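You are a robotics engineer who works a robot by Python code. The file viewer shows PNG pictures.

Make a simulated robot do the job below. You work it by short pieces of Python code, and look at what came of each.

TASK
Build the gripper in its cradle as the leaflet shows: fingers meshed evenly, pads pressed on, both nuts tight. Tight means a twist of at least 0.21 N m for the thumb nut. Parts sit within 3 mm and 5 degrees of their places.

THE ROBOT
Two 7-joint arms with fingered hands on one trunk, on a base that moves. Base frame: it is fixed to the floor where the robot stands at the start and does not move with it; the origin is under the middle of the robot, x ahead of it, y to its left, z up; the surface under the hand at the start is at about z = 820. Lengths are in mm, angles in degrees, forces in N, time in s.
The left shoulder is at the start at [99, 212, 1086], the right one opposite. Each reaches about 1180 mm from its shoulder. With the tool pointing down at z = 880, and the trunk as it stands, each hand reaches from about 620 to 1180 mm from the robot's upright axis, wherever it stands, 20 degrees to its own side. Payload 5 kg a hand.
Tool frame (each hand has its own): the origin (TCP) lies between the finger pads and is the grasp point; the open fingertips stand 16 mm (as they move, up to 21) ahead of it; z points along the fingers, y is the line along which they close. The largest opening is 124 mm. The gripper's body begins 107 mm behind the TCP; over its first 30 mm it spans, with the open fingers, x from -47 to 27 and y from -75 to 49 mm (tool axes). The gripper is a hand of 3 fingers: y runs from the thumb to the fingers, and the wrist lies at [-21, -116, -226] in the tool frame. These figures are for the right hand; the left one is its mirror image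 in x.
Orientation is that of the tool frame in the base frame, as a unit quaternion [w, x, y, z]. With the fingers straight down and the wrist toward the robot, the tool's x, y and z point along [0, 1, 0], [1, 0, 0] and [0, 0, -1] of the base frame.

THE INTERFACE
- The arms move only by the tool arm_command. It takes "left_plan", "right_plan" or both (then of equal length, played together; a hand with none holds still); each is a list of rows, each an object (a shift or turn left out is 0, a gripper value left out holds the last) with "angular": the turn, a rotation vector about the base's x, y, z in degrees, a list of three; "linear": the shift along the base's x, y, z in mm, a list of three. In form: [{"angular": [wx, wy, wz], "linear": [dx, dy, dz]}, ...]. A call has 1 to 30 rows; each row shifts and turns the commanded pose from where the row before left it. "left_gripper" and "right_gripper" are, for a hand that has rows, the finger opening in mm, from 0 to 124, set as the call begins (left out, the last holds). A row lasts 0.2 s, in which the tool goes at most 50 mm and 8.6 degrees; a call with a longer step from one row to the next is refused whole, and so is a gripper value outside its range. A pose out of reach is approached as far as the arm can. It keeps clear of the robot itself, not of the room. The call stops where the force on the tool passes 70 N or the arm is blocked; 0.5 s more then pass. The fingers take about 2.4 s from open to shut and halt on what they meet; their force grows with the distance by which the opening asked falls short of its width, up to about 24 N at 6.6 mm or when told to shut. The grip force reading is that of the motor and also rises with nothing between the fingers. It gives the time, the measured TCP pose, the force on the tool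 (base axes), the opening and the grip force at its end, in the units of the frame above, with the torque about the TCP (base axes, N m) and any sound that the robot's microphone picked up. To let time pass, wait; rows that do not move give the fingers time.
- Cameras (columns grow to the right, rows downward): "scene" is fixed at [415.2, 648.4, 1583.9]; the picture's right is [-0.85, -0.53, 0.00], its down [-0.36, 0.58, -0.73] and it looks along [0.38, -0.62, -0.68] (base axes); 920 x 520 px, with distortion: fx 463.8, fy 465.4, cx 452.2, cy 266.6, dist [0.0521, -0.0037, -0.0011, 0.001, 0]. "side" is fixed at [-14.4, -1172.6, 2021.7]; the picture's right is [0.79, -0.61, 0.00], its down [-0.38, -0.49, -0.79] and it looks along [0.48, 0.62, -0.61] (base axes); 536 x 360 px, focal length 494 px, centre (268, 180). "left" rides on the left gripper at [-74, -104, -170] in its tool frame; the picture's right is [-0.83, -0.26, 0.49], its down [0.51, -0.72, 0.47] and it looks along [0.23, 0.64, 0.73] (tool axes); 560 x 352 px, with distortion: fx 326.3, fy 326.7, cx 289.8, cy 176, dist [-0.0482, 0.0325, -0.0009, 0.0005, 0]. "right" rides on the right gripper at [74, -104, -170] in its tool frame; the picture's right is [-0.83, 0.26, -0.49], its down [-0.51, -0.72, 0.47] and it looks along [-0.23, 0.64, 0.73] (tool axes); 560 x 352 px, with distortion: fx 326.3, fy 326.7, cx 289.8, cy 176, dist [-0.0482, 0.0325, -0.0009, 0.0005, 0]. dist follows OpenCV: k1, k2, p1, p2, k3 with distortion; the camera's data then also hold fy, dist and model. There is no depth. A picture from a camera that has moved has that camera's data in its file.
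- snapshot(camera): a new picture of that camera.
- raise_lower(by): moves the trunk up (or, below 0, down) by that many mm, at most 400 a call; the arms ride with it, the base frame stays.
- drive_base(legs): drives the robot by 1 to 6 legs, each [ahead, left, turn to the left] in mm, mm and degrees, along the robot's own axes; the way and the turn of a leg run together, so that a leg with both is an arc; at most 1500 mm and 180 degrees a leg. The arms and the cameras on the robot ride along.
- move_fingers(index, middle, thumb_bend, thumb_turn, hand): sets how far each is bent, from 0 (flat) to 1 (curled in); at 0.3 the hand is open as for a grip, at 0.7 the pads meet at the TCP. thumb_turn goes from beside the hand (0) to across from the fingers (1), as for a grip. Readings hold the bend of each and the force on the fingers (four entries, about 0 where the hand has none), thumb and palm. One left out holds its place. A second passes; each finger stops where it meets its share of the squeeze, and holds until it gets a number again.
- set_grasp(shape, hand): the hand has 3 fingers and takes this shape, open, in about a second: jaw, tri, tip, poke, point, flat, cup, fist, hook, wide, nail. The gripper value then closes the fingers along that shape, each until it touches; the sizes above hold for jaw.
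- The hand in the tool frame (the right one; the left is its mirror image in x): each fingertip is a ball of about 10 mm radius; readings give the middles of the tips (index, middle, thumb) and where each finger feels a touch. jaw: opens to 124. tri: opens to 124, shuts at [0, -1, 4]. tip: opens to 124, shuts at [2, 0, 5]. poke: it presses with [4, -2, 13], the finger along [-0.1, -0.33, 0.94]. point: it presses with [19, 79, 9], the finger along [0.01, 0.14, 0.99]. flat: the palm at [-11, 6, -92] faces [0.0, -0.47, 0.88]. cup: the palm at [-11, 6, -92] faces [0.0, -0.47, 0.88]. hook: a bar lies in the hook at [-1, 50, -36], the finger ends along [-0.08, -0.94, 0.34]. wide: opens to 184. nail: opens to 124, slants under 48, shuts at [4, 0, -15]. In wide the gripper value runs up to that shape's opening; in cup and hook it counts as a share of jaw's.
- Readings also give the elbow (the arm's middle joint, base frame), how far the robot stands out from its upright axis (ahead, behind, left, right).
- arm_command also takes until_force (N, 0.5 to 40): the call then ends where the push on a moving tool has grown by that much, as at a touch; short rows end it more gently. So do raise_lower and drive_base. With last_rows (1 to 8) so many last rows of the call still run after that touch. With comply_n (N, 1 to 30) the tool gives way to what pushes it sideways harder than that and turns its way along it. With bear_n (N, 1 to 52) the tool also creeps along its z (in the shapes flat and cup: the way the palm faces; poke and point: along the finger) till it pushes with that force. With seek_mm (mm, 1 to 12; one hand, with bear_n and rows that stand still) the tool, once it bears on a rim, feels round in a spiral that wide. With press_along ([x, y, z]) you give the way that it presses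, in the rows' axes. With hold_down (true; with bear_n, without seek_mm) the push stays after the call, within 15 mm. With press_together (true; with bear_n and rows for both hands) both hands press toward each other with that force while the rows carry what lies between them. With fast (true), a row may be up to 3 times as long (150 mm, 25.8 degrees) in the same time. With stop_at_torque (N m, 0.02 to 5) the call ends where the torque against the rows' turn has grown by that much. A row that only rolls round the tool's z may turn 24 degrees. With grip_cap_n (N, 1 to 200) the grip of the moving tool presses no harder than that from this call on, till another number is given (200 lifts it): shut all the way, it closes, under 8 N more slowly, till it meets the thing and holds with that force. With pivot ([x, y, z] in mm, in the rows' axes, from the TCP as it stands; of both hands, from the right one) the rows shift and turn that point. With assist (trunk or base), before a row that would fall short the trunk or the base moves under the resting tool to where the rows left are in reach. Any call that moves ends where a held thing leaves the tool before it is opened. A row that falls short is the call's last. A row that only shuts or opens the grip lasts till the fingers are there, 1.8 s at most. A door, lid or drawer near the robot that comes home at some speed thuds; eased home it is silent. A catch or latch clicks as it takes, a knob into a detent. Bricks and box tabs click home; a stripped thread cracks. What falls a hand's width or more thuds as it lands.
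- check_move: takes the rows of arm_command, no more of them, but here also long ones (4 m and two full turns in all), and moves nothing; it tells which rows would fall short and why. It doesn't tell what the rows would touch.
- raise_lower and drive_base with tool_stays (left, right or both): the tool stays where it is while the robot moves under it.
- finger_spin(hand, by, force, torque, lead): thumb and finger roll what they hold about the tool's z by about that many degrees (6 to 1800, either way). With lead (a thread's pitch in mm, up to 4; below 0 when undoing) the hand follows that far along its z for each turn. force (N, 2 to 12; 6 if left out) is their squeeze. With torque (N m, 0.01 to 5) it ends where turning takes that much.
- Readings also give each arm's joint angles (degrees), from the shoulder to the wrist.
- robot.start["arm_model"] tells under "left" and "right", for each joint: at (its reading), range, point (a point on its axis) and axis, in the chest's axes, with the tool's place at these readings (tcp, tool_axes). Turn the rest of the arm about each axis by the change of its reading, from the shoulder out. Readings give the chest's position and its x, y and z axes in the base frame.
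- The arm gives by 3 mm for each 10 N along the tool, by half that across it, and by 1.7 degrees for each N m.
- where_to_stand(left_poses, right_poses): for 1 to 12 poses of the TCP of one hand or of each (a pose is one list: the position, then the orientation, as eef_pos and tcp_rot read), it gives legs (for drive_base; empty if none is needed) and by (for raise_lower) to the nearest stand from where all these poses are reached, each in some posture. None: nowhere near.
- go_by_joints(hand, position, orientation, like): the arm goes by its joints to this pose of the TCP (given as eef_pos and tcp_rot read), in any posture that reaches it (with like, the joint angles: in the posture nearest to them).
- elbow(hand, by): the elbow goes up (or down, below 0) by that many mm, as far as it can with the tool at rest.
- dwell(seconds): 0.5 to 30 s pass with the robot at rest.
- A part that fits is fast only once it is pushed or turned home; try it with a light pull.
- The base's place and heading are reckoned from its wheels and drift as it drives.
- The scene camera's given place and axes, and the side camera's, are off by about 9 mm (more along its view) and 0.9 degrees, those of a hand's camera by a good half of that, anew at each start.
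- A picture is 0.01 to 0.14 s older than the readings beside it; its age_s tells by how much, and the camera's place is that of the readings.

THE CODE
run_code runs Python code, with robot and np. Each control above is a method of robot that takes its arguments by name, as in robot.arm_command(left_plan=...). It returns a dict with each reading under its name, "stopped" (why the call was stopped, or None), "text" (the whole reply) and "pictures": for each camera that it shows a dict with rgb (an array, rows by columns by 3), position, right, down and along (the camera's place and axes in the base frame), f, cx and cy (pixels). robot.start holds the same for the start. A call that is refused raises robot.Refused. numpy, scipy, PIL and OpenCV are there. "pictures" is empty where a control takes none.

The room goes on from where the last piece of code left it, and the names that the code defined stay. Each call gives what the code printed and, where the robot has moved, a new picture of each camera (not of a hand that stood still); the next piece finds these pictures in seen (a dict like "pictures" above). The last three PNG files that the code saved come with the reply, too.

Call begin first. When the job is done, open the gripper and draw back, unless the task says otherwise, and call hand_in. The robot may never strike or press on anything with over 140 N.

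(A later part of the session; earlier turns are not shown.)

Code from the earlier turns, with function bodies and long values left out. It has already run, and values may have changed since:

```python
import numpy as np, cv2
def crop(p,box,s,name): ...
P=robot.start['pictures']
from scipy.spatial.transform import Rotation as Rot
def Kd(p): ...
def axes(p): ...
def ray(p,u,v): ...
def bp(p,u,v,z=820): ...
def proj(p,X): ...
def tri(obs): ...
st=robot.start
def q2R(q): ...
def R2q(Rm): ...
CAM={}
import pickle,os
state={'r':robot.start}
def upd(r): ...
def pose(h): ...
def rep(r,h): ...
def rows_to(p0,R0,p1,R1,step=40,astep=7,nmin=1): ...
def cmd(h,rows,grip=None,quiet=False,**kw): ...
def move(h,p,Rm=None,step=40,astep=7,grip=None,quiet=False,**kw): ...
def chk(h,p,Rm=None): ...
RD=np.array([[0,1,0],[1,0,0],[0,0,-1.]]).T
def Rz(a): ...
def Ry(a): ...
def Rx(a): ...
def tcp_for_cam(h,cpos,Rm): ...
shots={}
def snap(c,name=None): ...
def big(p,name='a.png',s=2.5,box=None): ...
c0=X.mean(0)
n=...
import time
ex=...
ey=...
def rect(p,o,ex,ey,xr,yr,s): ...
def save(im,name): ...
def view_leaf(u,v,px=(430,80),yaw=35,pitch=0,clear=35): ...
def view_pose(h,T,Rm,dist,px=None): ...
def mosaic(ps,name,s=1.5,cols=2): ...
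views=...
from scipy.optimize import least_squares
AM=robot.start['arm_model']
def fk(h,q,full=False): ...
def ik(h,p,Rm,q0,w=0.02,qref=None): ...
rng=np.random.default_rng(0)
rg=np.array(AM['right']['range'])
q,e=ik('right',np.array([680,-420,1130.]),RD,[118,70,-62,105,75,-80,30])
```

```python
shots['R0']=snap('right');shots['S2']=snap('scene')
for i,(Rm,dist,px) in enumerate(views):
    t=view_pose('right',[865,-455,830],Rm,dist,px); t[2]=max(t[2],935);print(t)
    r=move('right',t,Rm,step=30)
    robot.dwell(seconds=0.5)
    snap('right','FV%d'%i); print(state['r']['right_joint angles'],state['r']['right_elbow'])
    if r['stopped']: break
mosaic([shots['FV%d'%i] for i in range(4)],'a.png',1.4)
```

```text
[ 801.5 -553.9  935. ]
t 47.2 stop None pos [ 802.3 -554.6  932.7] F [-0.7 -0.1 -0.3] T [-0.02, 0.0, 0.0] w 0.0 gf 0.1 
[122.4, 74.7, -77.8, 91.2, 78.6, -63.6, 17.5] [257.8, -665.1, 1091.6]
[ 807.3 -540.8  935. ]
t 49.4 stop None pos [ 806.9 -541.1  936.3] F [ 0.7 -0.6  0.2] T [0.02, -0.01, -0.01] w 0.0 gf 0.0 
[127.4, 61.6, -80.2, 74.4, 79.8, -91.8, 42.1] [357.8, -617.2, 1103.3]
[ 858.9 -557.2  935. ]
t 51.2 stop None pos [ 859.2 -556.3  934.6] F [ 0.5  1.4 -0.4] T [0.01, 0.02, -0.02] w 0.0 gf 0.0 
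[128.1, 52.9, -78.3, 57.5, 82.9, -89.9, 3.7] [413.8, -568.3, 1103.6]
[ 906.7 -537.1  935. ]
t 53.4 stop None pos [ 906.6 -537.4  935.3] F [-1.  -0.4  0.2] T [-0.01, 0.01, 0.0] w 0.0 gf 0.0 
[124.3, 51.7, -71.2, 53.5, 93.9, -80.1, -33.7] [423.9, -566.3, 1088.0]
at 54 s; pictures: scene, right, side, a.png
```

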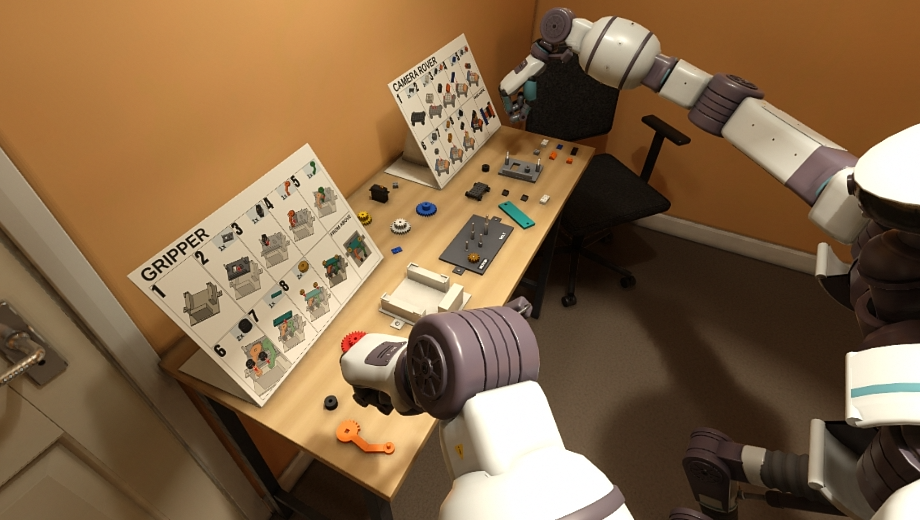

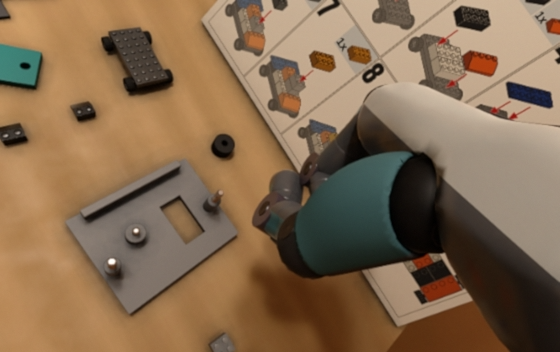

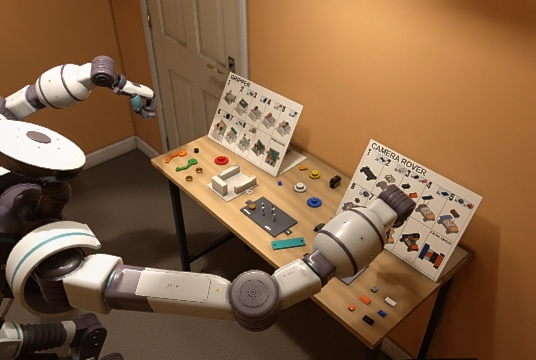

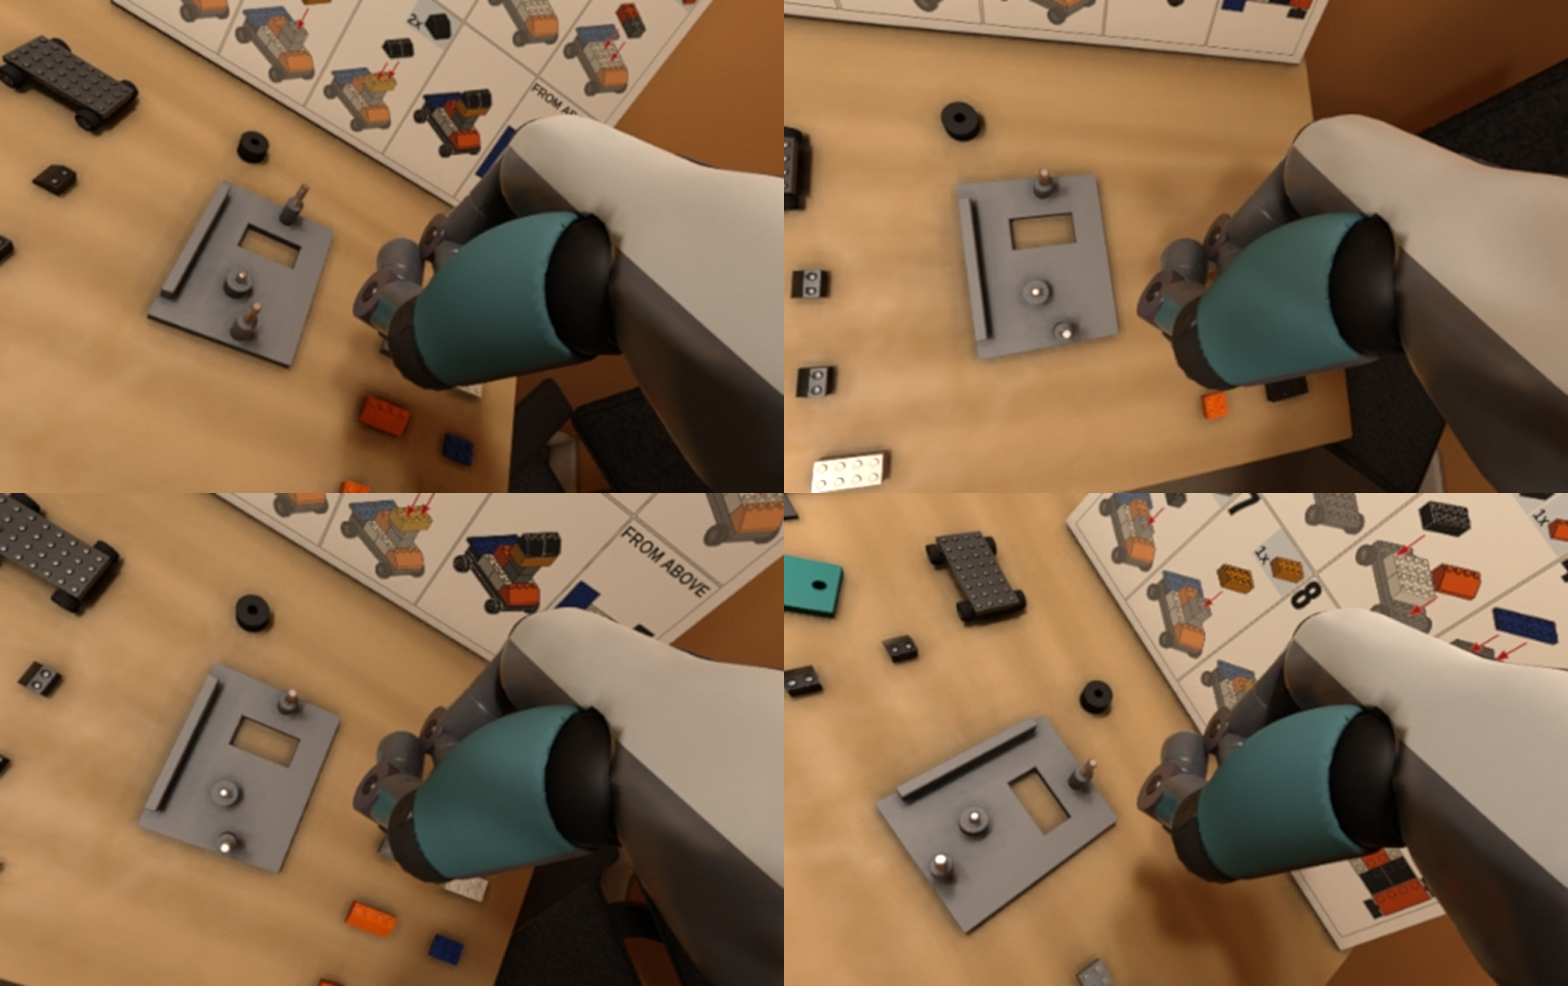

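```python
move('right',[800,-420,980],RD,step=30)
vs=[('KV0',[770,-275,825],Rz(20)@Ry(20)@RD,280,(160,170)),('KV1',[770,-275,825],Rz(-25)@Ry(15)@RD,290,(160,170)),
    ('SV0',[1120,-142,840],Rz(-10)@Ry(-5)@RD,400,(170,110)),('SV1',[1120,-142,840],Rz(20)@Ry(0)@RD,380,(170,90))]
for nme,T,Rm,dist,px in vs:
    t=view_pose('right',T,Rm,dist,px); t[2]=max(t[2],935);print(nme,t)
    r=move('right',t,Rm,step=30)
    robot.dwell(seconds=0.5)
    snap('right',nme); print(state['r']['right_joint angles'],state['r']['right_elbow'])
    if r['stopped']: break
mosaic([shots[v[0]] for v in vs],'a.png',1.4)
```

```text
t 55.6 stop None pos [ 798.2 -420.7  980. ] F [ 0.   0.3 -0.4] T [0.01, -0.02, -0.02] w 0.0 gf 0.2 
KV0 [ 792.7 -375.4  935. ]
t 57.1 stop None pos [ 794.1 -373.4  934.8] F [0.5 0.5 0.8] T [-0.02, 0.01, -0.02] w 0.0 gf 0.2 
[122.3, 57.4, -73.2, 89.1, 84.5, -87.0, 10.6] [387.5, -596.7, 1081.8]
KV1 [ 706. -359.  935.]
t 59.4 stop None pos [ 705.2 -360.4  935.7] F [ 0.1  0.7 -0.5] T [-0.01, 0.04, -0.01] w 0.0 gf 0.1 
[121.8, 66.8, -73.6, 111.8, 72.5, -94.2, 67.5] [319.5, -637.4, 1085.4]
SV0 [ 936.7 -250.7  957.9]
t 62.7 stop None pos [ 937.8 -248.1  955.6] F [-0.1  0.  -0.3] T [-0.01, 0.03, -0.01] w 0.0 gf 0.1 
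[124.2, 44.4, -77.8, 88.6, 54.5, -76.0, 54.8] [463.7, -520.2, 1088.8]
SV1 [1028.5 -330.3  943. ]
t 65.4 stop None pos [1027.8 -333.   945.6] F [ 0.  -0.7  0.2] T [-0.02, 0.0, -0.01] w 0.0 gf 0.1 
[124.0, 37.3, -72.3, 54.2, 82.1, -65.2, -4.9] [499.1, -477.7, 1086.6]
at 66 s; pictures: scene, right, side, a.png
```

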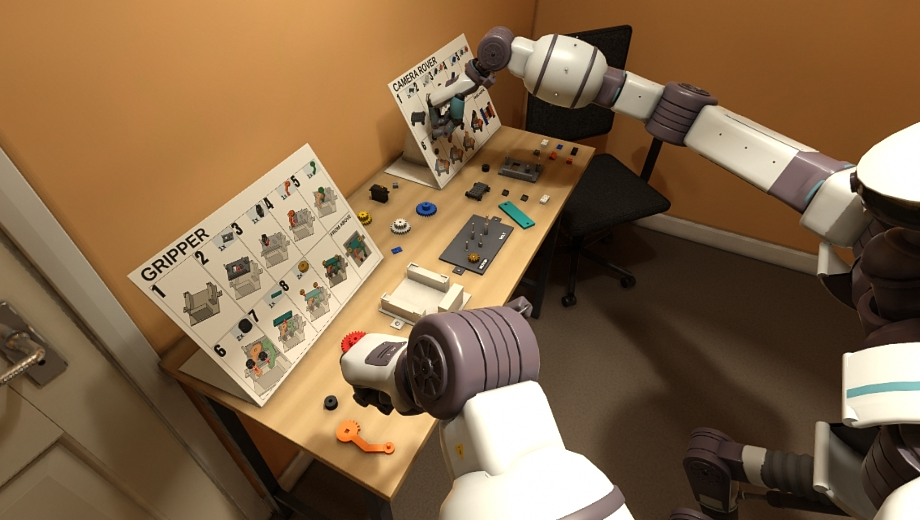

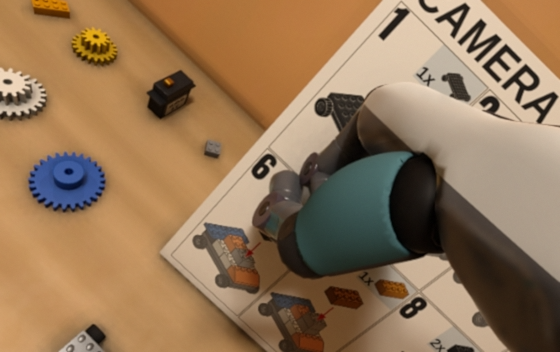

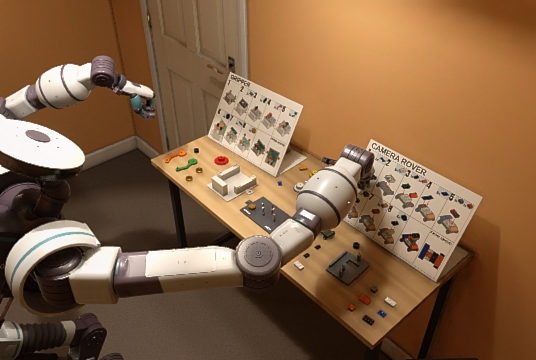

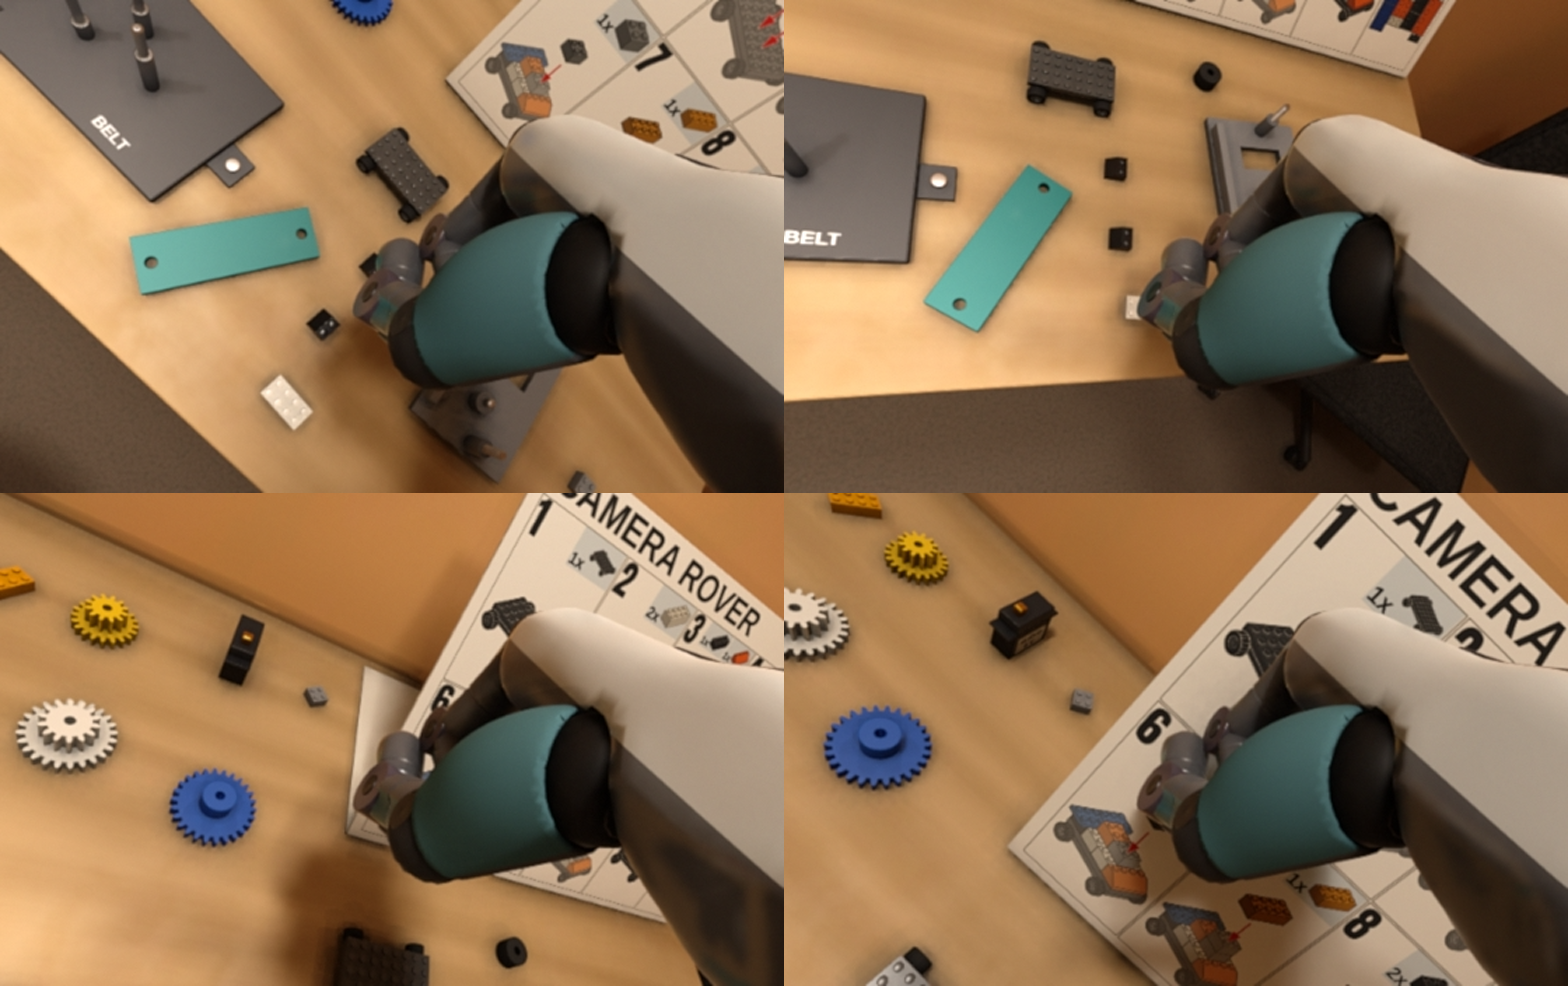

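```python
move('right',[900,-300,1000],step=30)
move('right',[760,-100,1000],Rz(-10)@RD,step=30)
s=snap('scene','S3')
a=shots['S2']['rgb'][20:210,370:530].astype(int);b=s['rgb'][20:210,370:530].astype(int)
save(cv2.resize(np.hstack([a,b,np.abs(a-b)*3]).clip(0,255).astype(np.uint8),None,fx=3,fy=3),'a.png')
```

```text
t 67.3 stop None pos [ 900.6 -298.1 1000. ] F [ 0.3  0.2 -0.6] T [0.01, 0.0, 0.0] w 0.0 gf 0.1 
t 70.2 stop None pos [ 759.2  -99.7 1000.7] F [ 0.1  0.1 -0.3] T [-0.01, 0.01, -0.01] w 0.0 gf 0.1
at 70 s; pictures: scene, right, side, a.png
```

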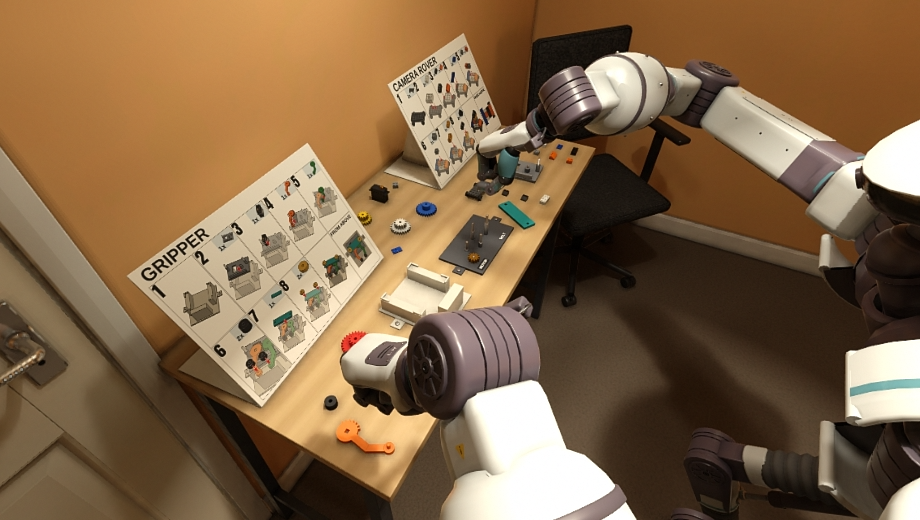

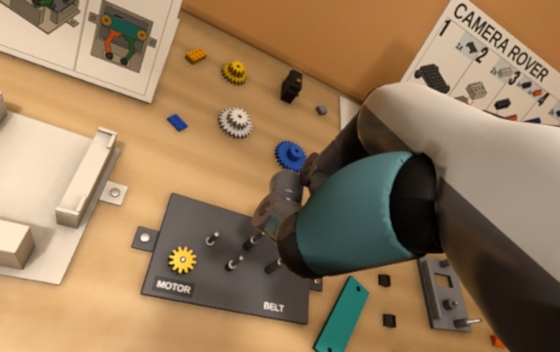

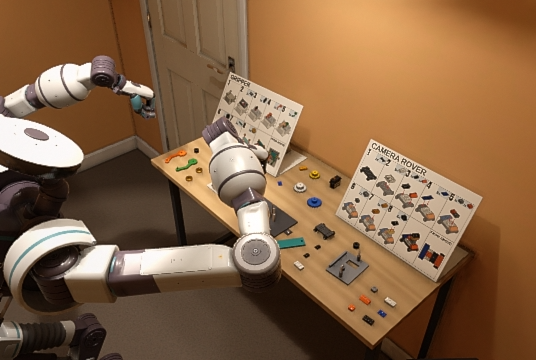

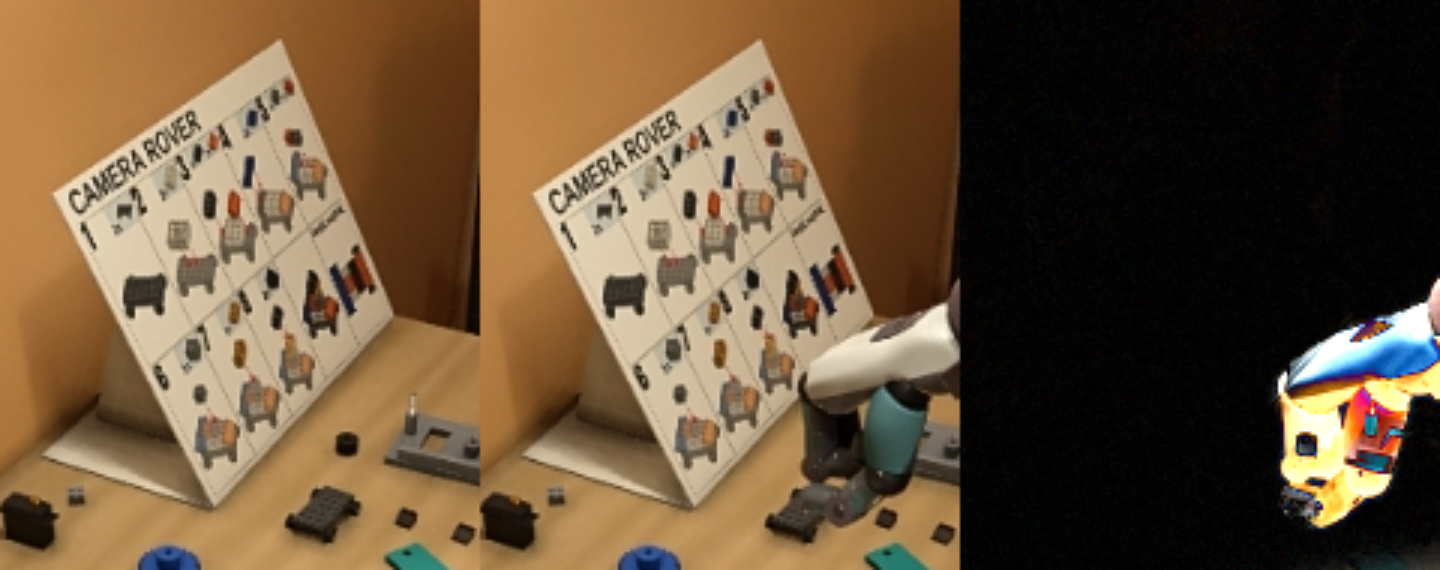

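```python
shots['R1']=snap('right')
vs=[('RC0',[810,100,850],Rz(-15)@Ry(0)@RD,300,(150,170)),('RC1',[810,100,850],Rz(0)@Ry(22)@RD,280,(150,170)),
    ('RC2',[810,100,850],Rz(35)@Ry(20)@RD,290,(150,170)),('RC3',[810,100,850],Rz(50)@Ry(0)@RD,310,(150,200))]
for nme,T,Rm,dist,px in vs:
    t=view_pose('right',T,Rm,dist,px); t[2]=max(t[2],940);print(nme,t,(t-c0)@n)
    r=move('right',t,Rm,step=30)
    robot.dwell(seconds=0.5)
    snap('right',nme); print(state['r']['right_joint angles'],state['r']['right_elbow'])
    if r['stopped']: break
mosaic([shots[v[0]] for v in vs],'a.png',1.4)
pickle.dump(shots,open('shots.pkl','wb'))
```

```text
RC0 [737.5   4.6 940. ] 258.3500935008406
t 72.4 stop None pos [738.7   3.9 939.7] F [ 0.2  0.3 -0.5] T [0.03, 0.02, -0.01] w 0.0 gf 0.0 
[126.9, 29.5, -80.5, 112.1, 56.9, -101.8, 91.1] [532.7, -418.1, 1091.6]
RC1 [803.6  -8.4 940. ] 202.74908533293188
t 74.3 stop None pos [802.3  -9.  941. ] F [ 0.8 -1.1  0.7] T [-0.02, 0.0, -0.03] w 0.0 gf 0.1 
[125.5, 26.2, -76.6, 87.9, 76.0, -95.7, 59.2] [545.3, -388.3, 1094.5]
RC2 [864.   4. 940.] 149.27691410631624
t 76.3 stop None pos [864.6   4.7 939.3] F [ 0.6 -0.4 -0.6] T [-0.02, 0.01, -0.01] w 0.0 gf 0.1 
[125.4, 20.8, -75.3, 73.6, 80.3, -87.3, 16.5] [560.6, -349.2, 1091.5]
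RC3 [865.7  12.7 957.9] 155.66411554944705
t 78.7 stop None pos [866.2  12.6 956.5] F [0.8 0.5 0.8] T [0.04, 0.0, 0.01] w 0.0 gf 0.0 
[119.6, 28.5, -68.1, 85.1, 79.7, -71.3, 4.5] [533.2, -412.7, 1049.5]
at 79 s; pictures: scene, right, side, a.png
```

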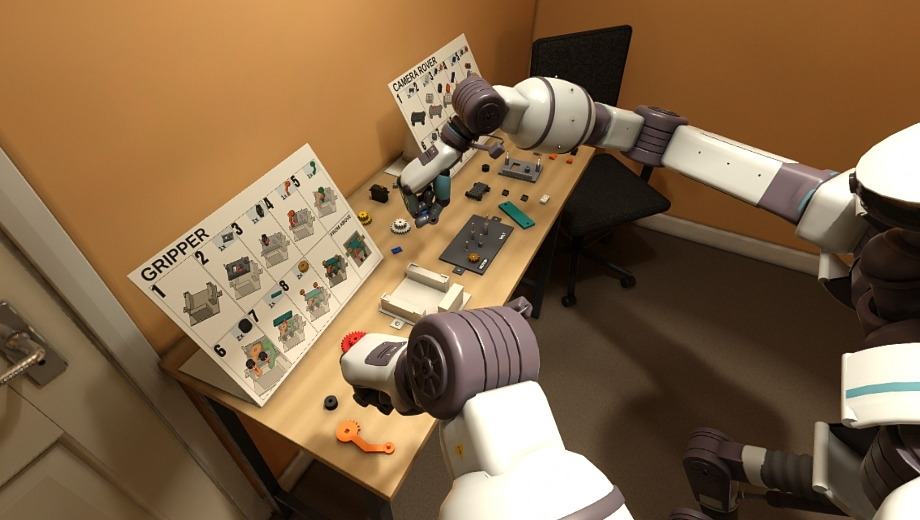

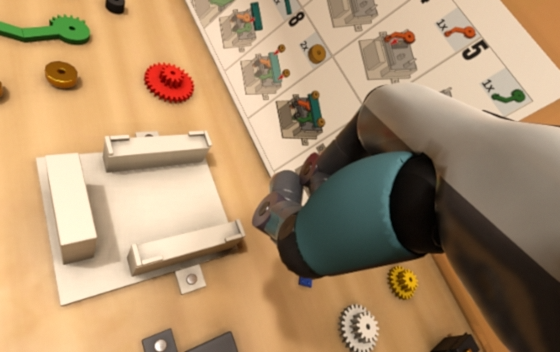

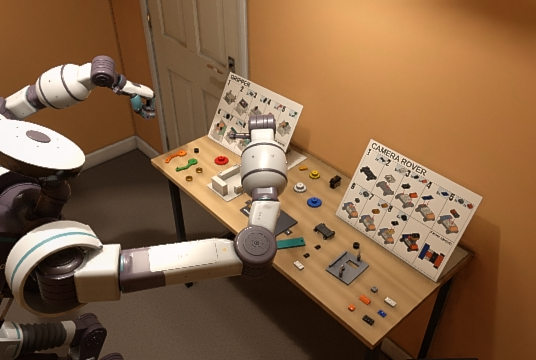

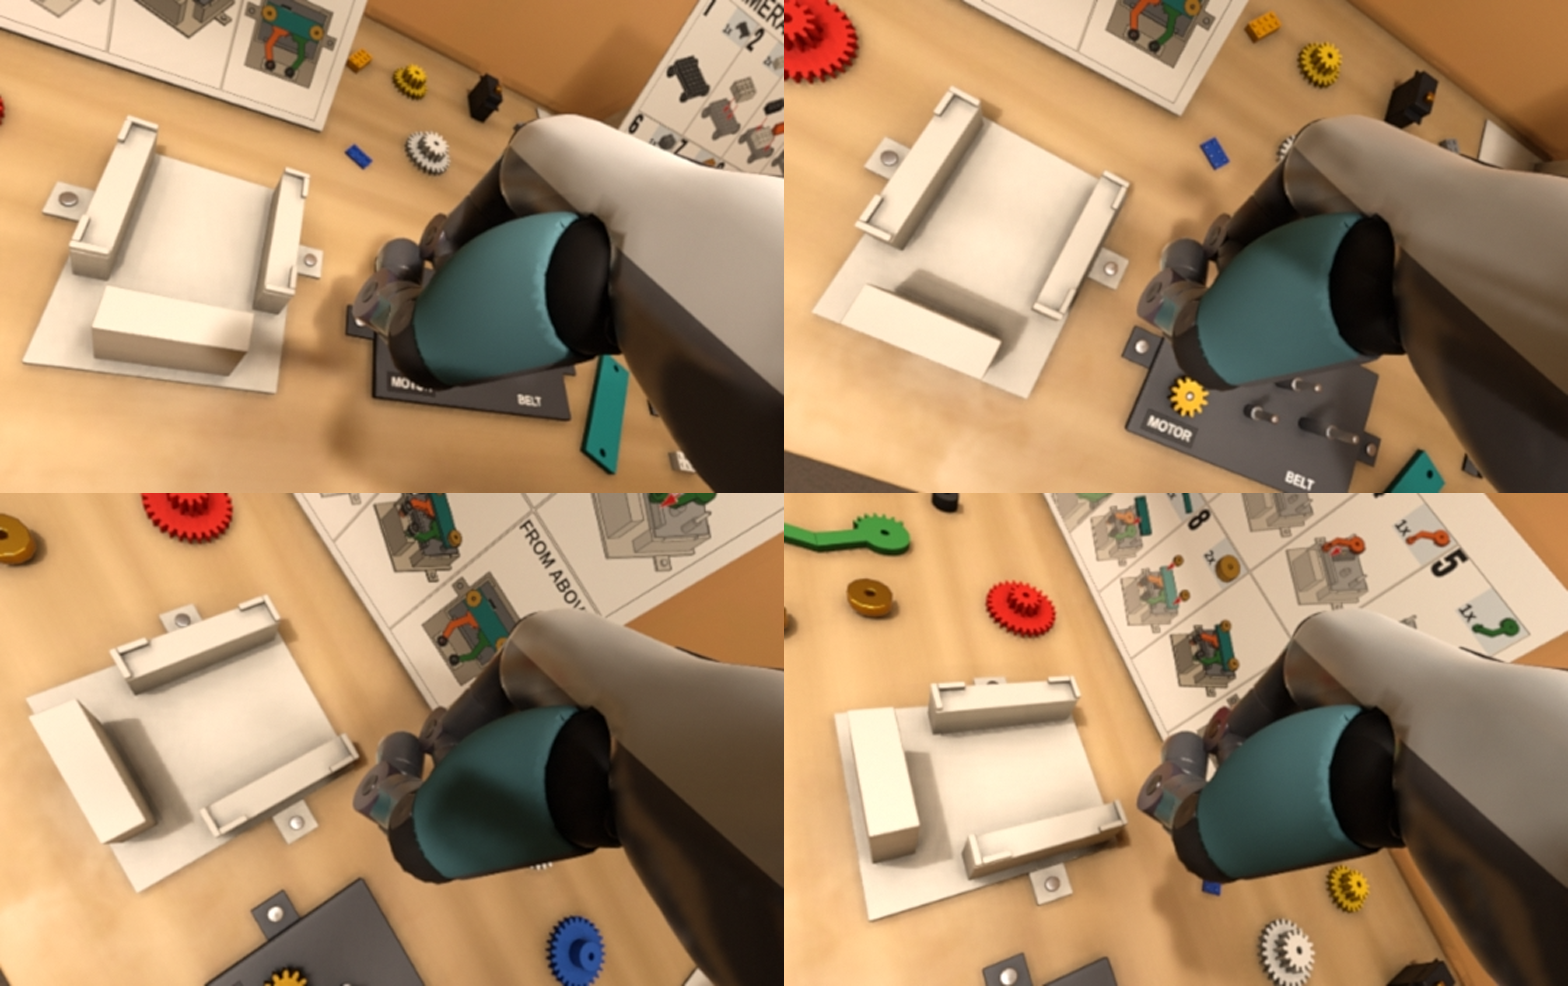

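```python
handL=np.array([[0,95],[120,62],[175,68],[200,100],[262,155],[298,170],[315,215],[285,250],[250,285],[150,275],[100,262],[60,300],[10,352],[0,352]])
handR=np.array([[560,115],[470,100],[430,80],[380,75],[350,100],[320,140],[262,170],[243,215],[270,260],[300,287],[370,278],[425,268],[470,320],[500,352],[560,352]])
def vmask(p):
    H,W=p['rgb'].shape[:2];m=np.full((H,W),255,np.uint8)
    if p['cam']=='left': cv2.fillPoly(m,[handL],0)
    if p['cam']=='right': cv2.fillPoly(m,[handR],0)
    m[:2]=0;m[-2:]=0;m[:,:2]=0;m[:,-2:]=0
    return m
def projf(o,A,p,X):
    K,d=Kd(p);c=(X-o)@A;z=c[...,2];x=c[...,0]/z;y=c[...,1]/z;r2=x*x+y*y
    rad=1+d[0]*r2+d[1]*r2*r2
    xd=x*rad+2*d[2]*x*y+d[3]*(r2+2*x*x);yd=y*rad+d[2]*(r2+2*y*y)+2*d[3]*x*y
    return np.stack([K[0,0]*xd+K[0,2],K[1,1]*yd+K[1,2]],-1),z
def rect2(p,o,ex,ey,xr,yr,s):
    xs=np.arange(xr[0],xr[1],1/s);ys=np.arange(yr[1],yr[0],-1/s)
    Xg=o[None,None]+xs[None,:,None]*ex+ys[:,None,None]*ey
    uv,z=projf(np.array(p['position']),axes(p),p,Xg);uv=uv.astype(np.float32);uv[z<30]=-100
    im=cv2.remap(np.ascontiguousarray(p['rgb']),uv[...,0],uv[...,1],cv2.INTER_CUBIC)
    m=cv2.remap(vmask(p),uv[...,0],uv[...,1],cv2.INTER_NEAREST)
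    return im,m,uv
a=tri([(shots['KV0'],446/1.4,79/1.4),(shots['SV1'],(1008-784)/1.4,(848-493)/1.4)]);print(a)
b=tri([(shots['FV1'],(1302-784)/1.4,64/1.4),(shots['FV3'],(1340-784)/1.4,(948-493)/1.4),(shots['KV1'],(1407-784)/1.4,78/1.4)]);print(b)
exr=(b[0]-a[0]);exr[2]=0;exr/=np.linalg.norm(exr)
back=np.cross([0,0,1.],exr); eyr=back*0.49+np.array([0,0,0.872]);print(exr,eyr)
planes={'g':(c0,ex,ey,(-295,115),(-135,160)),'r':(a[0],exr,eyr,(0,420),(0,290)),'t':(np.array([0,0,825.]),np.array([0,-1.,0]),np.array([1.,0,0]),(-480,700),(620,1180))}
names=[k for k in shots if shots[k].get('cam') in('left','right')]
print(names)
ims=[rect2(shots[k],*planes['r'],1)[0] for k in ['R0','FV0','FV2','FV3','SV1','KV0']]
mosaic(ims,'a.png',1,3)
```

```text
(array([1004.2, -267.9,  817.4]), [0.4, 0.4])
(array([1025.4, -685.7,  821.7]), [2.6, 3.0, 1.2])
[ 0.1 -1.   0. ] [0.5 0.  0.9]
['L1', 'L2', 'L3', 'LC0', 'LC1', 'LC2', 'LC3', 'CV0', 'CV1', 'CV2', 'CV3', 'CV4', 'PV0', 'PV1', 'PV2', 'PV3', 'R0', 'FV0', 'FV1', 'FV2', 'FV3', 'KV0', 'KV1', 'SV0', 'SV1', 'R1', 'RC0', 'RC1', 'RC2', 'RC3']
at 79 s; pictures: a.png
```

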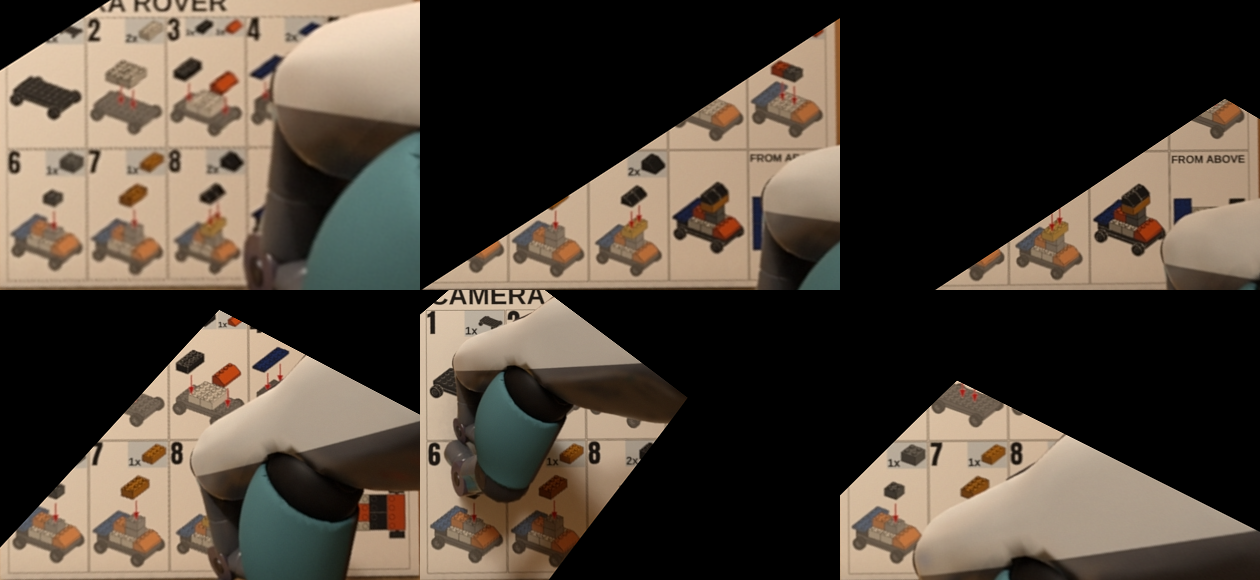

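```python
def find_tracks(names,planes,s=1.5,half=14,srch=16,thr=0.88):
    tracks=[]
    for pk,pl in planes.items():
        rs={}
        for k in names:
            im,m,uv=rect2(shots[k],*pl,s)
            if (m>0).sum()<3000: continue
            # local resolution
            J=np.abs(np.gradient(uv[...,0],axis=1)*np.gradient(uv[...,1],axis=0)-np.gradient(uv[...,0],axis=0)*np.gradient(uv[...,1],axis=1))
            m[np.sqrt(J)*s<0.45]=0
            g=cv2.GaussianBlur(np.log(im.astype(np.float32)+12),(0,0),1.0)
            me=cv2.erode(m,np.ones((2*half+3,2*half+3),np.uint8),borderValue=0)
            rs[k]=(g,me,uv)
        used=np.zeros(me.shape,np.uint8)
        for k,(g,me,uv) in rs.items():
            mk=me.copy();mk[used>0]=0
            ev=cv2.cornerMinEigenVal(g.mean(2),15)
            mk[ev<2e-4]=0
            cs=cv2.goodFeaturesToTrack(g.mean(2),80,0.01,20,mask=mk,blockSize=15)
            if cs is None: continue
            for x,y in cs[:,0].astype(int):
                T=g[y-half:y+half+1,x-half:x+half+1]
                obs=[(k,*uv[y,x])]
                for k2,(g2,me2,uv2) in rs.items():
                    if k2==k or not me2[y,x]: continue
                    y0=max(0,y-half-srch);x0=max(0,x-half-srch)
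                    W=g2[y0:y+half+srch+1,x0:x+half+srch+1]
                    c=cv2.matchTemplate(W,T,cv2.TM_CCOEFF_NORMED)
                    _,mx,_,(i,j)=cv2.minMaxLoc(c)
                    if mx<thr or i==0 or j==0 or i==c.shape[1]-1 or j==c.shape[0]-1: continue
                    dx=0.5*(c[j,i-1]-c[j,i+1])/(c[j,i-1]-2*mx+c[j,i+1]);dy=0.5*(c[j-1,i]-c[j+1,i])/(c[j-1,i]-2*mx+c[j+1,i])
                    xx=x0+i+half+dx;yy=y0+j+half+dy
                    if not me2[int(yy),int(xx)]: continue
                    u=cv2.getRectSubPix(np.ascontiguousarray(uv2[...,0]),(1,1),(float(xx),float(yy)))[0,0];v=cv2.getRectSubPix(np.ascontiguousarray(uv2[...,1]),(1,1),(float(xx),float(yy)))[0,0]
                    obs.append((k2,u,v))
                if len(obs)>=3:
                    X0=pl[0]+(pl[3][0]+x/s)*pl[1]+(pl[4][1]-y/s)*pl[2]
                    tracks.append((pk,X0,obs));cv2.circle(used,(int(x),int(y)),14,255,-1)
    return tracks
for k in('S1','S2','S3'): shots[k]['cam']='scene'
t0=time.time();tracks=find_tracks(names+['S3'],planes);print(len(tracks),sum(len(t[2]) for t in tracks),time.time()-t0)
from collections import Counter
print(Counter(o[0] for t in tracks for o in t[2]),Counter(t[0] for t in tracks))
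# how is the camera pose related to the tcp reading?
for k in ['CV0','CV1','RC0','FV2']:
    p=shots[k];pp,RR=p['tcp'];print(k,RR.T@(p['position']-pp),Rot.from_matrix(CAM[p['cam']][1].T@RR.T@axes(p)).as_rotvec(degrees=True)*10)
```

```text
674 2824 41.77982425689697
Counter({'LC3': 203, 'L2': 185, 'L3': 175, 'L1': 171, 'R0': 150, 'LC2': 137, 'CV0': 130, 'R1': 127, 'LC0': 124, 'LC1': 118, 'CV1': 100, 'PV0': 93, 'RC3': 93, 'FV3': 88, 'RC0': 82, 'CV4': 81, 'CV2': 79, 'CV3': 76, 'FV0': 68, 'RC1': 61, 'RC2': 58, 'PV3': 57, 'KV0': 56, 'PV1': 55, 'SV0': 51, 'KV1': 49, 'PV2': 44, 'SV1': 42, 'FV2': 38, 'FV1': 24, 'S3': 9}) Counter({'t': 349, 'g': 245, 'r': 80})
CV0 [ -72.6 -102.3 -169.9] [1.4 0.6 1.5]
CV1 [ -74.1 -102.9 -170.8] [2.  0.1 1.7]
RC0 [  73.1 -103.9 -168.8] [-0.6 -0.4  0.1]
FV2 [  72.8 -105.2 -169.7] [1.2 0.9 2.1]
at 79 s; pictures: none, as the robot has not moved
```

```python
from scipy.sparse import lil_matrix
def BA(tracks,names,src='cam',sp=0.7,sr=0.12,verbose=True):
    idx={k:i for i,k in enumerate(names)};N=len(names)
    tr=[(t[0],t[1],[o for o in t[2] if o[0] in idx]) for t in tracks];tr=[t for t in tr if len(t[2])>=3]
    O0=[];A0=[];hs=[]
    for k in names:
        p=shots[k];hs.append(0 if p['cam']=='left' else 1)
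        if src=='cam': O0.append(np.array(p['position']));A0.append(axes(p))
        else:
            pp,RR=p['tcp'];O0.append(pp+RR@CAM[p['cam']][0]);A0.append(RR@CAM[p['cam']][1])
    O0=np.array(O0);A0=np.array(A0);hs=np.array(hs)
    vi=np.array([idx[o[0]] for t in tr for o in t[2]]);pi=np.array([j for j,t in enumerate(tr) for o in t[2]]);uv=np.array([o[1:] for t in tr for o in t[2]],float)
    wt=np.array([1.0 if t[0]!='t' else 0.6 for t in tr for o in t[2]])
    X0=np.array([t[1] for t in tr]);pk=shots[names[0]]
    def cams(x):
        E=x[:12].reshape(2,6);Dv=x[12:12+6*N].reshape(N,6)
        O=O0+np.einsum('nij,nj->ni',A0,E[hs,:3])+Dv[:,:3]
        A=Rot.from_rotvec(Dv[:,3:],degrees=True).as_matrix()@A0@Rot.from_rotvec(E[hs,3:],degrees=True).as_matrix()
        return O,A,E,Dv
    def f(x):
        O,A,E,Dv=cams(x);X=x[12+6*N:].reshape(-1,3)
        c=np.einsum('ni,nij->nj',X[pi]-O[vi],A[vi])
        u,_=projf(np.zeros(3),np.eye(3),pk,c)
        e=(u-uv)*wt[:,None]/0.25;r=np.linalg.norm(e,axis=1,keepdims=True)+1e-9
        e=e*np.sqrt(2*np.log1p(r*r/2))/r
        return np.r_[e.ravel(),(Dv/[sp,sp,sp,sr,sr,sr]).ravel(),(E/[6,6,6,.7,.7,.7]).ravel()]
    x0=np.r_[np.zeros(12+6*N),X0.ravel()];M=len(vi)
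    Js=lil_matrix((2*M+6*N+12,len(x0)),dtype=int)
    for m in range(M):
        cols=list(range(6*hs[vi[m]],6*hs[vi[m]]+6))+list(range(12+6*vi[m],18+6*vi[m]))+list(range(12+6*N+3*pi[m],15+6*N+3*pi[m]))
        Js[2*m,cols]=1;Js[2*m+1,cols]=1
    for j in range(6*N): Js[2*M+j,12+j]=1
    for j in range(12): Js[2*M+6*N+j,j]=1
    from scipy.optimize._numdiff import approx_derivative,group_columns
    import scipy.sparse as sp_, scipy.sparse.linalg as spl
    Js=Js.tocsr();grp=group_columns(Js);x=x0.copy();lam=1e-3;fx=f(x)
    for it in range(60):
        J=approx_derivative(f,x,method='2-point',abs_step=1e-5,sparsity=(Js,grp)).tocsr()
        H=(J.T@J).tocsc();g=J.T@fx
        for _ in range(8):
            dx=-spl.spsolve(H+lam*sp_.diags(H.diagonal()+1e-6).tocsc(),g);fn=f(x+dx)
            if fn@fn<fx@fx: break
            lam*=5
        imp=fx@fx-fn@fn
        if imp<=0: break
        x=x+dx;fx=fn;lam=max(lam/5,1e-9)
        if imp<0.02: break
    O,A,E,Dv=cams(x);X=x[12+6*N:].reshape(-1,3)
    c=np.einsum('ni,nij->nj',X[pi]-O[vi],A[vi]);err=np.linalg.norm(projf(np.zeros(3),np.eye(3),pk,c)[0]-uv,axis=1)
    with np.printoptions(precision=2):
        print(src,'it',it,'cost',fx@fx,'med px',np.median(err));print(E);print('Dv rms',np.sqrt((Dv**2).mean(0)))
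    return dict(O=O,A=A,E=E,Dv=Dv,X=X,tr=tr,names=names)
t0=time.time()
B1=BA(tracks,names,'cam');print(time.time()-t0)
B2=BA(tracks,names,'tcp')
```

```text
cam it 59 cost 3682.7064804198453 med px 0.11975606604816606
[[11.79 -0.12  1.16 -0.29  0.28  0.17]
 [ 1.51 -2.43 -5.14  0.09 -0.04  0.08]]
Dv rms [0.43 0.5  0.42 0.05 0.06 0.06]
60.32551407814026
tcp it 59 cost 5743.190804930457 med px 0.12627301784275238
[[10.27 -0.98  1.51 -0.26  0.28  0.27]
 [ 2.17 -1.96 -5.13  0.16 -0.09  0.02]]
Dv rms [0.45 0.4  0.54 0.07 0.06 0.09]
at 79 s; pictures: none, as the robot has not moved
```

```python
ECAL={'left':B1['E'][0].copy(),'right':B1['E'][1].copy()}
def cal(p,h=None):
    h=h or p['cam'];q=dict(p)
    if q.get('calibrated'): return q
    E=ECAL[h];A=axes(p);q['position']=np.array(p['position'])+A@E[:3];A=A@Rot.from_rotvec(E[3:],degrees=True).as_matrix()
    q['right'],q['down'],q['along']=A.T;q['calibrated']=True;q['cam']=h;return q
C={}
for i,k in enumerate(B1['names']):
    q=dict(shots[k]);q['position']=B1['O'][i];q['right'],q['down'],q['along']=B1['A'][i].T;q['calibrated']=True;C[k]=q
ims=[]
for h in('left','right'):
    p=dict(P[h]);p['cam']=h;q=cal(p);im=cv2.resize(p['rgb'],None,fx=3,fy=3,interpolation=cv2.INTER_CUBIC)
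    tp=np.array(st[h+'_eef_pos'])+np.array(st[h+'_fingertips'])@q2R(st[h+'_tcp_rot']).T
    for pp,col in((p,(255,0,0)),(q,(0,255,0))):
        for X,u in zip(tp,proj(pp,tp)):
            cv2.circle(im,tuple((u*3+1).astype(int).tolist()),int(3*326*10/((X-pp['position'])@pp['along'])),col,1)
    ims.append(im[300:700,450:900] if h=='left' else im[300:700,780:1230])
save(cv2.resize(np.hstack(ims),None,fx=1.6,fy=1.6),'a.png')
Xt=np.array([X for X,t in zip(B1['X'],B1['tr']) if t[0]=='t'])
print(np.histogram(Xt[:,2],np.arange(810,850,1)))
for pk in 'gr':
    Xg=np.array([X for X,t in zip(B1['X'],B1['tr']) if t[0]==pk]);m=np.median(Xg,0)
    for _ in range(4):
        nn=np.linalg.svd(Xg-Xg.mean(0))[2][2];d=(Xg-Xg.mean(0))@nn;Xg=Xg[np.abs(d)<2.5*d.std()]
    print(pk,Xg.mean(0),nn*100,d.std(),len(Xg))
```

```text
(array([ 0,  1,  0,  1,  2,  1,  1,  2,  3,  7,  9, 16, 14, 28, 30, 19, 21, 24,  8,  8,  6,  4,  6,  3,  3,  4,  3,  2,  2,  4,  5,  1,  2,  2,  1,
        1,  1,  0,  1]), array([810, 811, 812, 813, 814, 815, 816, 817, 818, 819, 820, 821, 822, 823, 824, 825, 826, 827, 828, 829, 830, 831, 832, 833, 834, 835, 836, 837,
       838, 839, 840, 841, 842, 843, 844, 845, 846, 847, 848, 849]))
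g [-10006.   -4435.3  18171.4] [-75.4  57.  -32.6] 85.61078161504555 244
r [1076.2 -389.6  939.1] [ 86.5   5.2 -49.9] 0.20926435946068717 73
at 79 s; pictures: a.png
```

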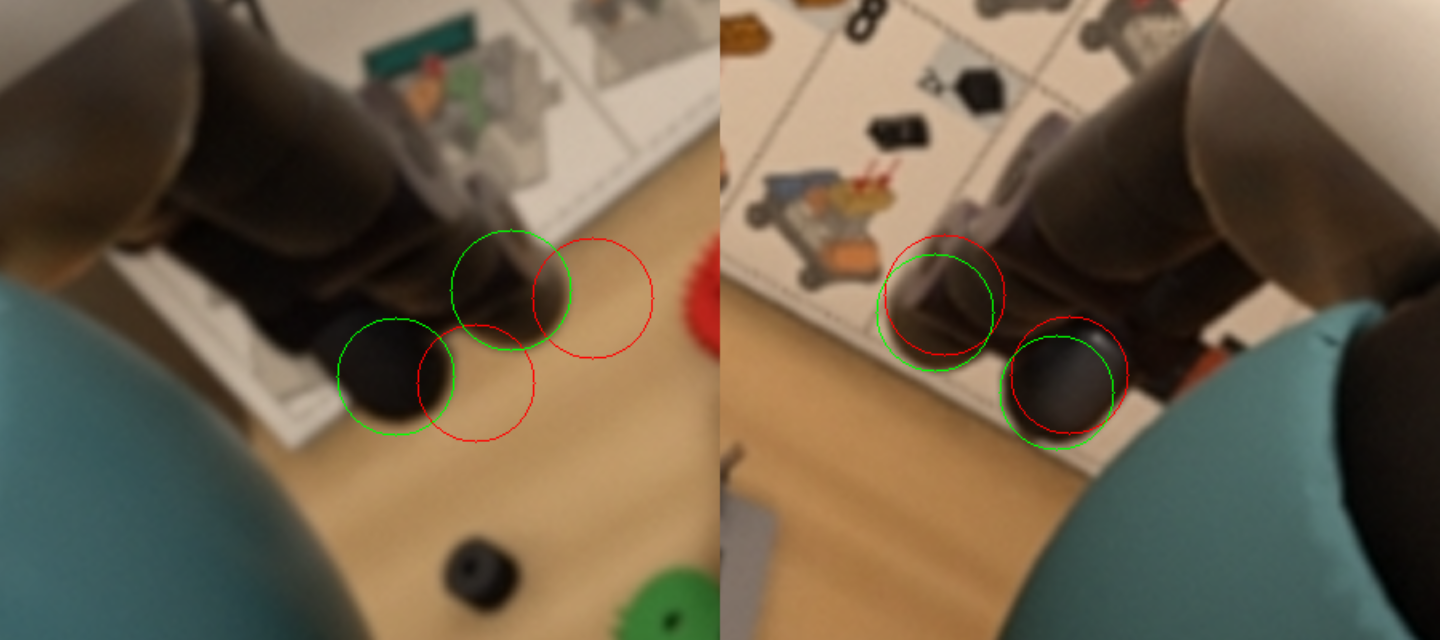

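```python
good=[]
for X,t in zip(B1['X'],B1['tr']):
    ob=[o for o in t[2] if np.linalg.norm(proj(C[o[0]],X)[0]-np.array(o[1:]))<0.7]
    if len(ob)>=3 and len(ob)>=0.7*len(t[2]) and np.linalg.norm(X-t[1])<60: good.append((t[0],X,ob))
print(len(good))
B3=BA(good,names,'cam',sp=0.5,sr=0.08)
ECAL={'left':B3['E'][0].copy(),'right':B3['E'][1].copy()}
for i,k in enumerate(B3['names']):
    q=dict(shots[k]);q['position']=B3['O'][i];q['right'],q['down'],q['along']=B3['A'][i].T;q['calibrated']=True;C[k]=q
for pk in 'gr':
    Xg=np.array([X for X,t in zip(B3['X'],B3['tr']) if t[0]==pk])
    for _ in range(4):
        nn=np.linalg.svd(Xg-Xg.mean(0))[2][2];d=(Xg-Xg.mean(0))@nn;Xg=Xg[np.abs(d)<2.5*d.std()]
    if nn[0]>0: nn=-nn
    print(pk,Xg.mean(0),nn*100,d.std(),len(Xg))
    if pk=='g': PG=(Xg.mean(0),nn)
    else: PR=(Xg.mean(0),nn)
def top(p,cx,cy,z,half=60,s=6,grid=10,yaw=0):
    # picture: up = +x(rotated by yaw), right = -y
    hx,hy=(half,half) if np.isscalar(half) else half
    Rr=Rz(yaw)
    im,m,uv=rect2(p,np.array([cx,cy,z],float),Rr@np.array([0,-1.,0]),Rr@np.array([1.,0,0]),(-hy,hy),(-hx,hx),s)
    im=im.copy()
    if grid:
        ox,oy=(cx,cy) if yaw==0 else (0,0)
        for gx in np.arange(np.ceil((ox-hx)/grid)*grid,ox+hx,grid):
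            v=int(round((ox+hx-gx)*s));cv2.putText(im,'%d'%gx,(0,v+4),0,0.4,(0,0,255),1)
            for gy in np.arange(np.ceil((oy-hy)/grid)*grid,oy+hy,grid):
                u=int(round((oy+hy-gy)*s));cv2.drawMarker(im,(u,v),(0,0,255),cv2.MARKER_CROSS,5,1)
        for gy in np.arange(np.ceil((oy-hy)/grid)*grid,oy+hy,grid):
            u=int(round((oy+hy-gy)*s));cv2.putText(im,'%d'%gy,(u-12,10),0,0.4,(0,0,255),1)
    return im
def crops(ks,X,half=50,s=5,name='a.png',cols=3,draw=None):
    ims=[]
    for k in ks:
        p=C[k] if isinstance(k,str) else k
        u=np.round(proj(p,X)[0]).astype(int);x0,y0=u-half
        M=np.array([[s,0,-x0*s],[0,s,-y0*s]],float)
        im=cv2.warpAffine(np.ascontiguousarray(p['rgb']),M,(2*half*s,2*half*s),flags=cv2.INTER_CUBIC)
        if draw is not None:
            for poly in draw:
                uu=(proj(p,np.array(poly))-[x0,y0])*s
                if len(uu)==1: cv2.drawMarker(im,tuple(np.round(uu[0]).astype(int).tolist()),(255,0,255),cv2.MARKER_CROSS,9,1)
                else: cv2.polylines(im,[np.round(uu*16).astype(np.int32)],False,(0,255,255),1,cv2.LINE_AA,4)
        cv2.putText(im,'%s %d %d'%(k if isinstance(k,str) else '',x0,y0),(2,12),0,0.45,(255,255,255),1)
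        ims.append(im)
    mosaic(ims,name,1,min(cols,len(ims)))
crops(['CV1','CV2','RC1','RC2'],[820,105,850],half=115,s=3,cols=2)
```

```text
509
cam it 19 cost 610.6070674443272 med px 0.09180025830482594
[[11.67  0.08  1.19 -0.27  0.31  0.16]
 [ 2.   -2.45 -5.27  0.1  -0.09  0.06]]
Dv rms [0.37 0.47 0.37 0.05 0.06 0.05]
g [999.5 245.3 918.7] [-86.  -10.6  50. ] 0.13919907041294147 199
r [1077.  -390.3  940.5] [-86.4  -5.3  50. ] 0.21771440854388785 72
at 79 s; pictures: a.png
```

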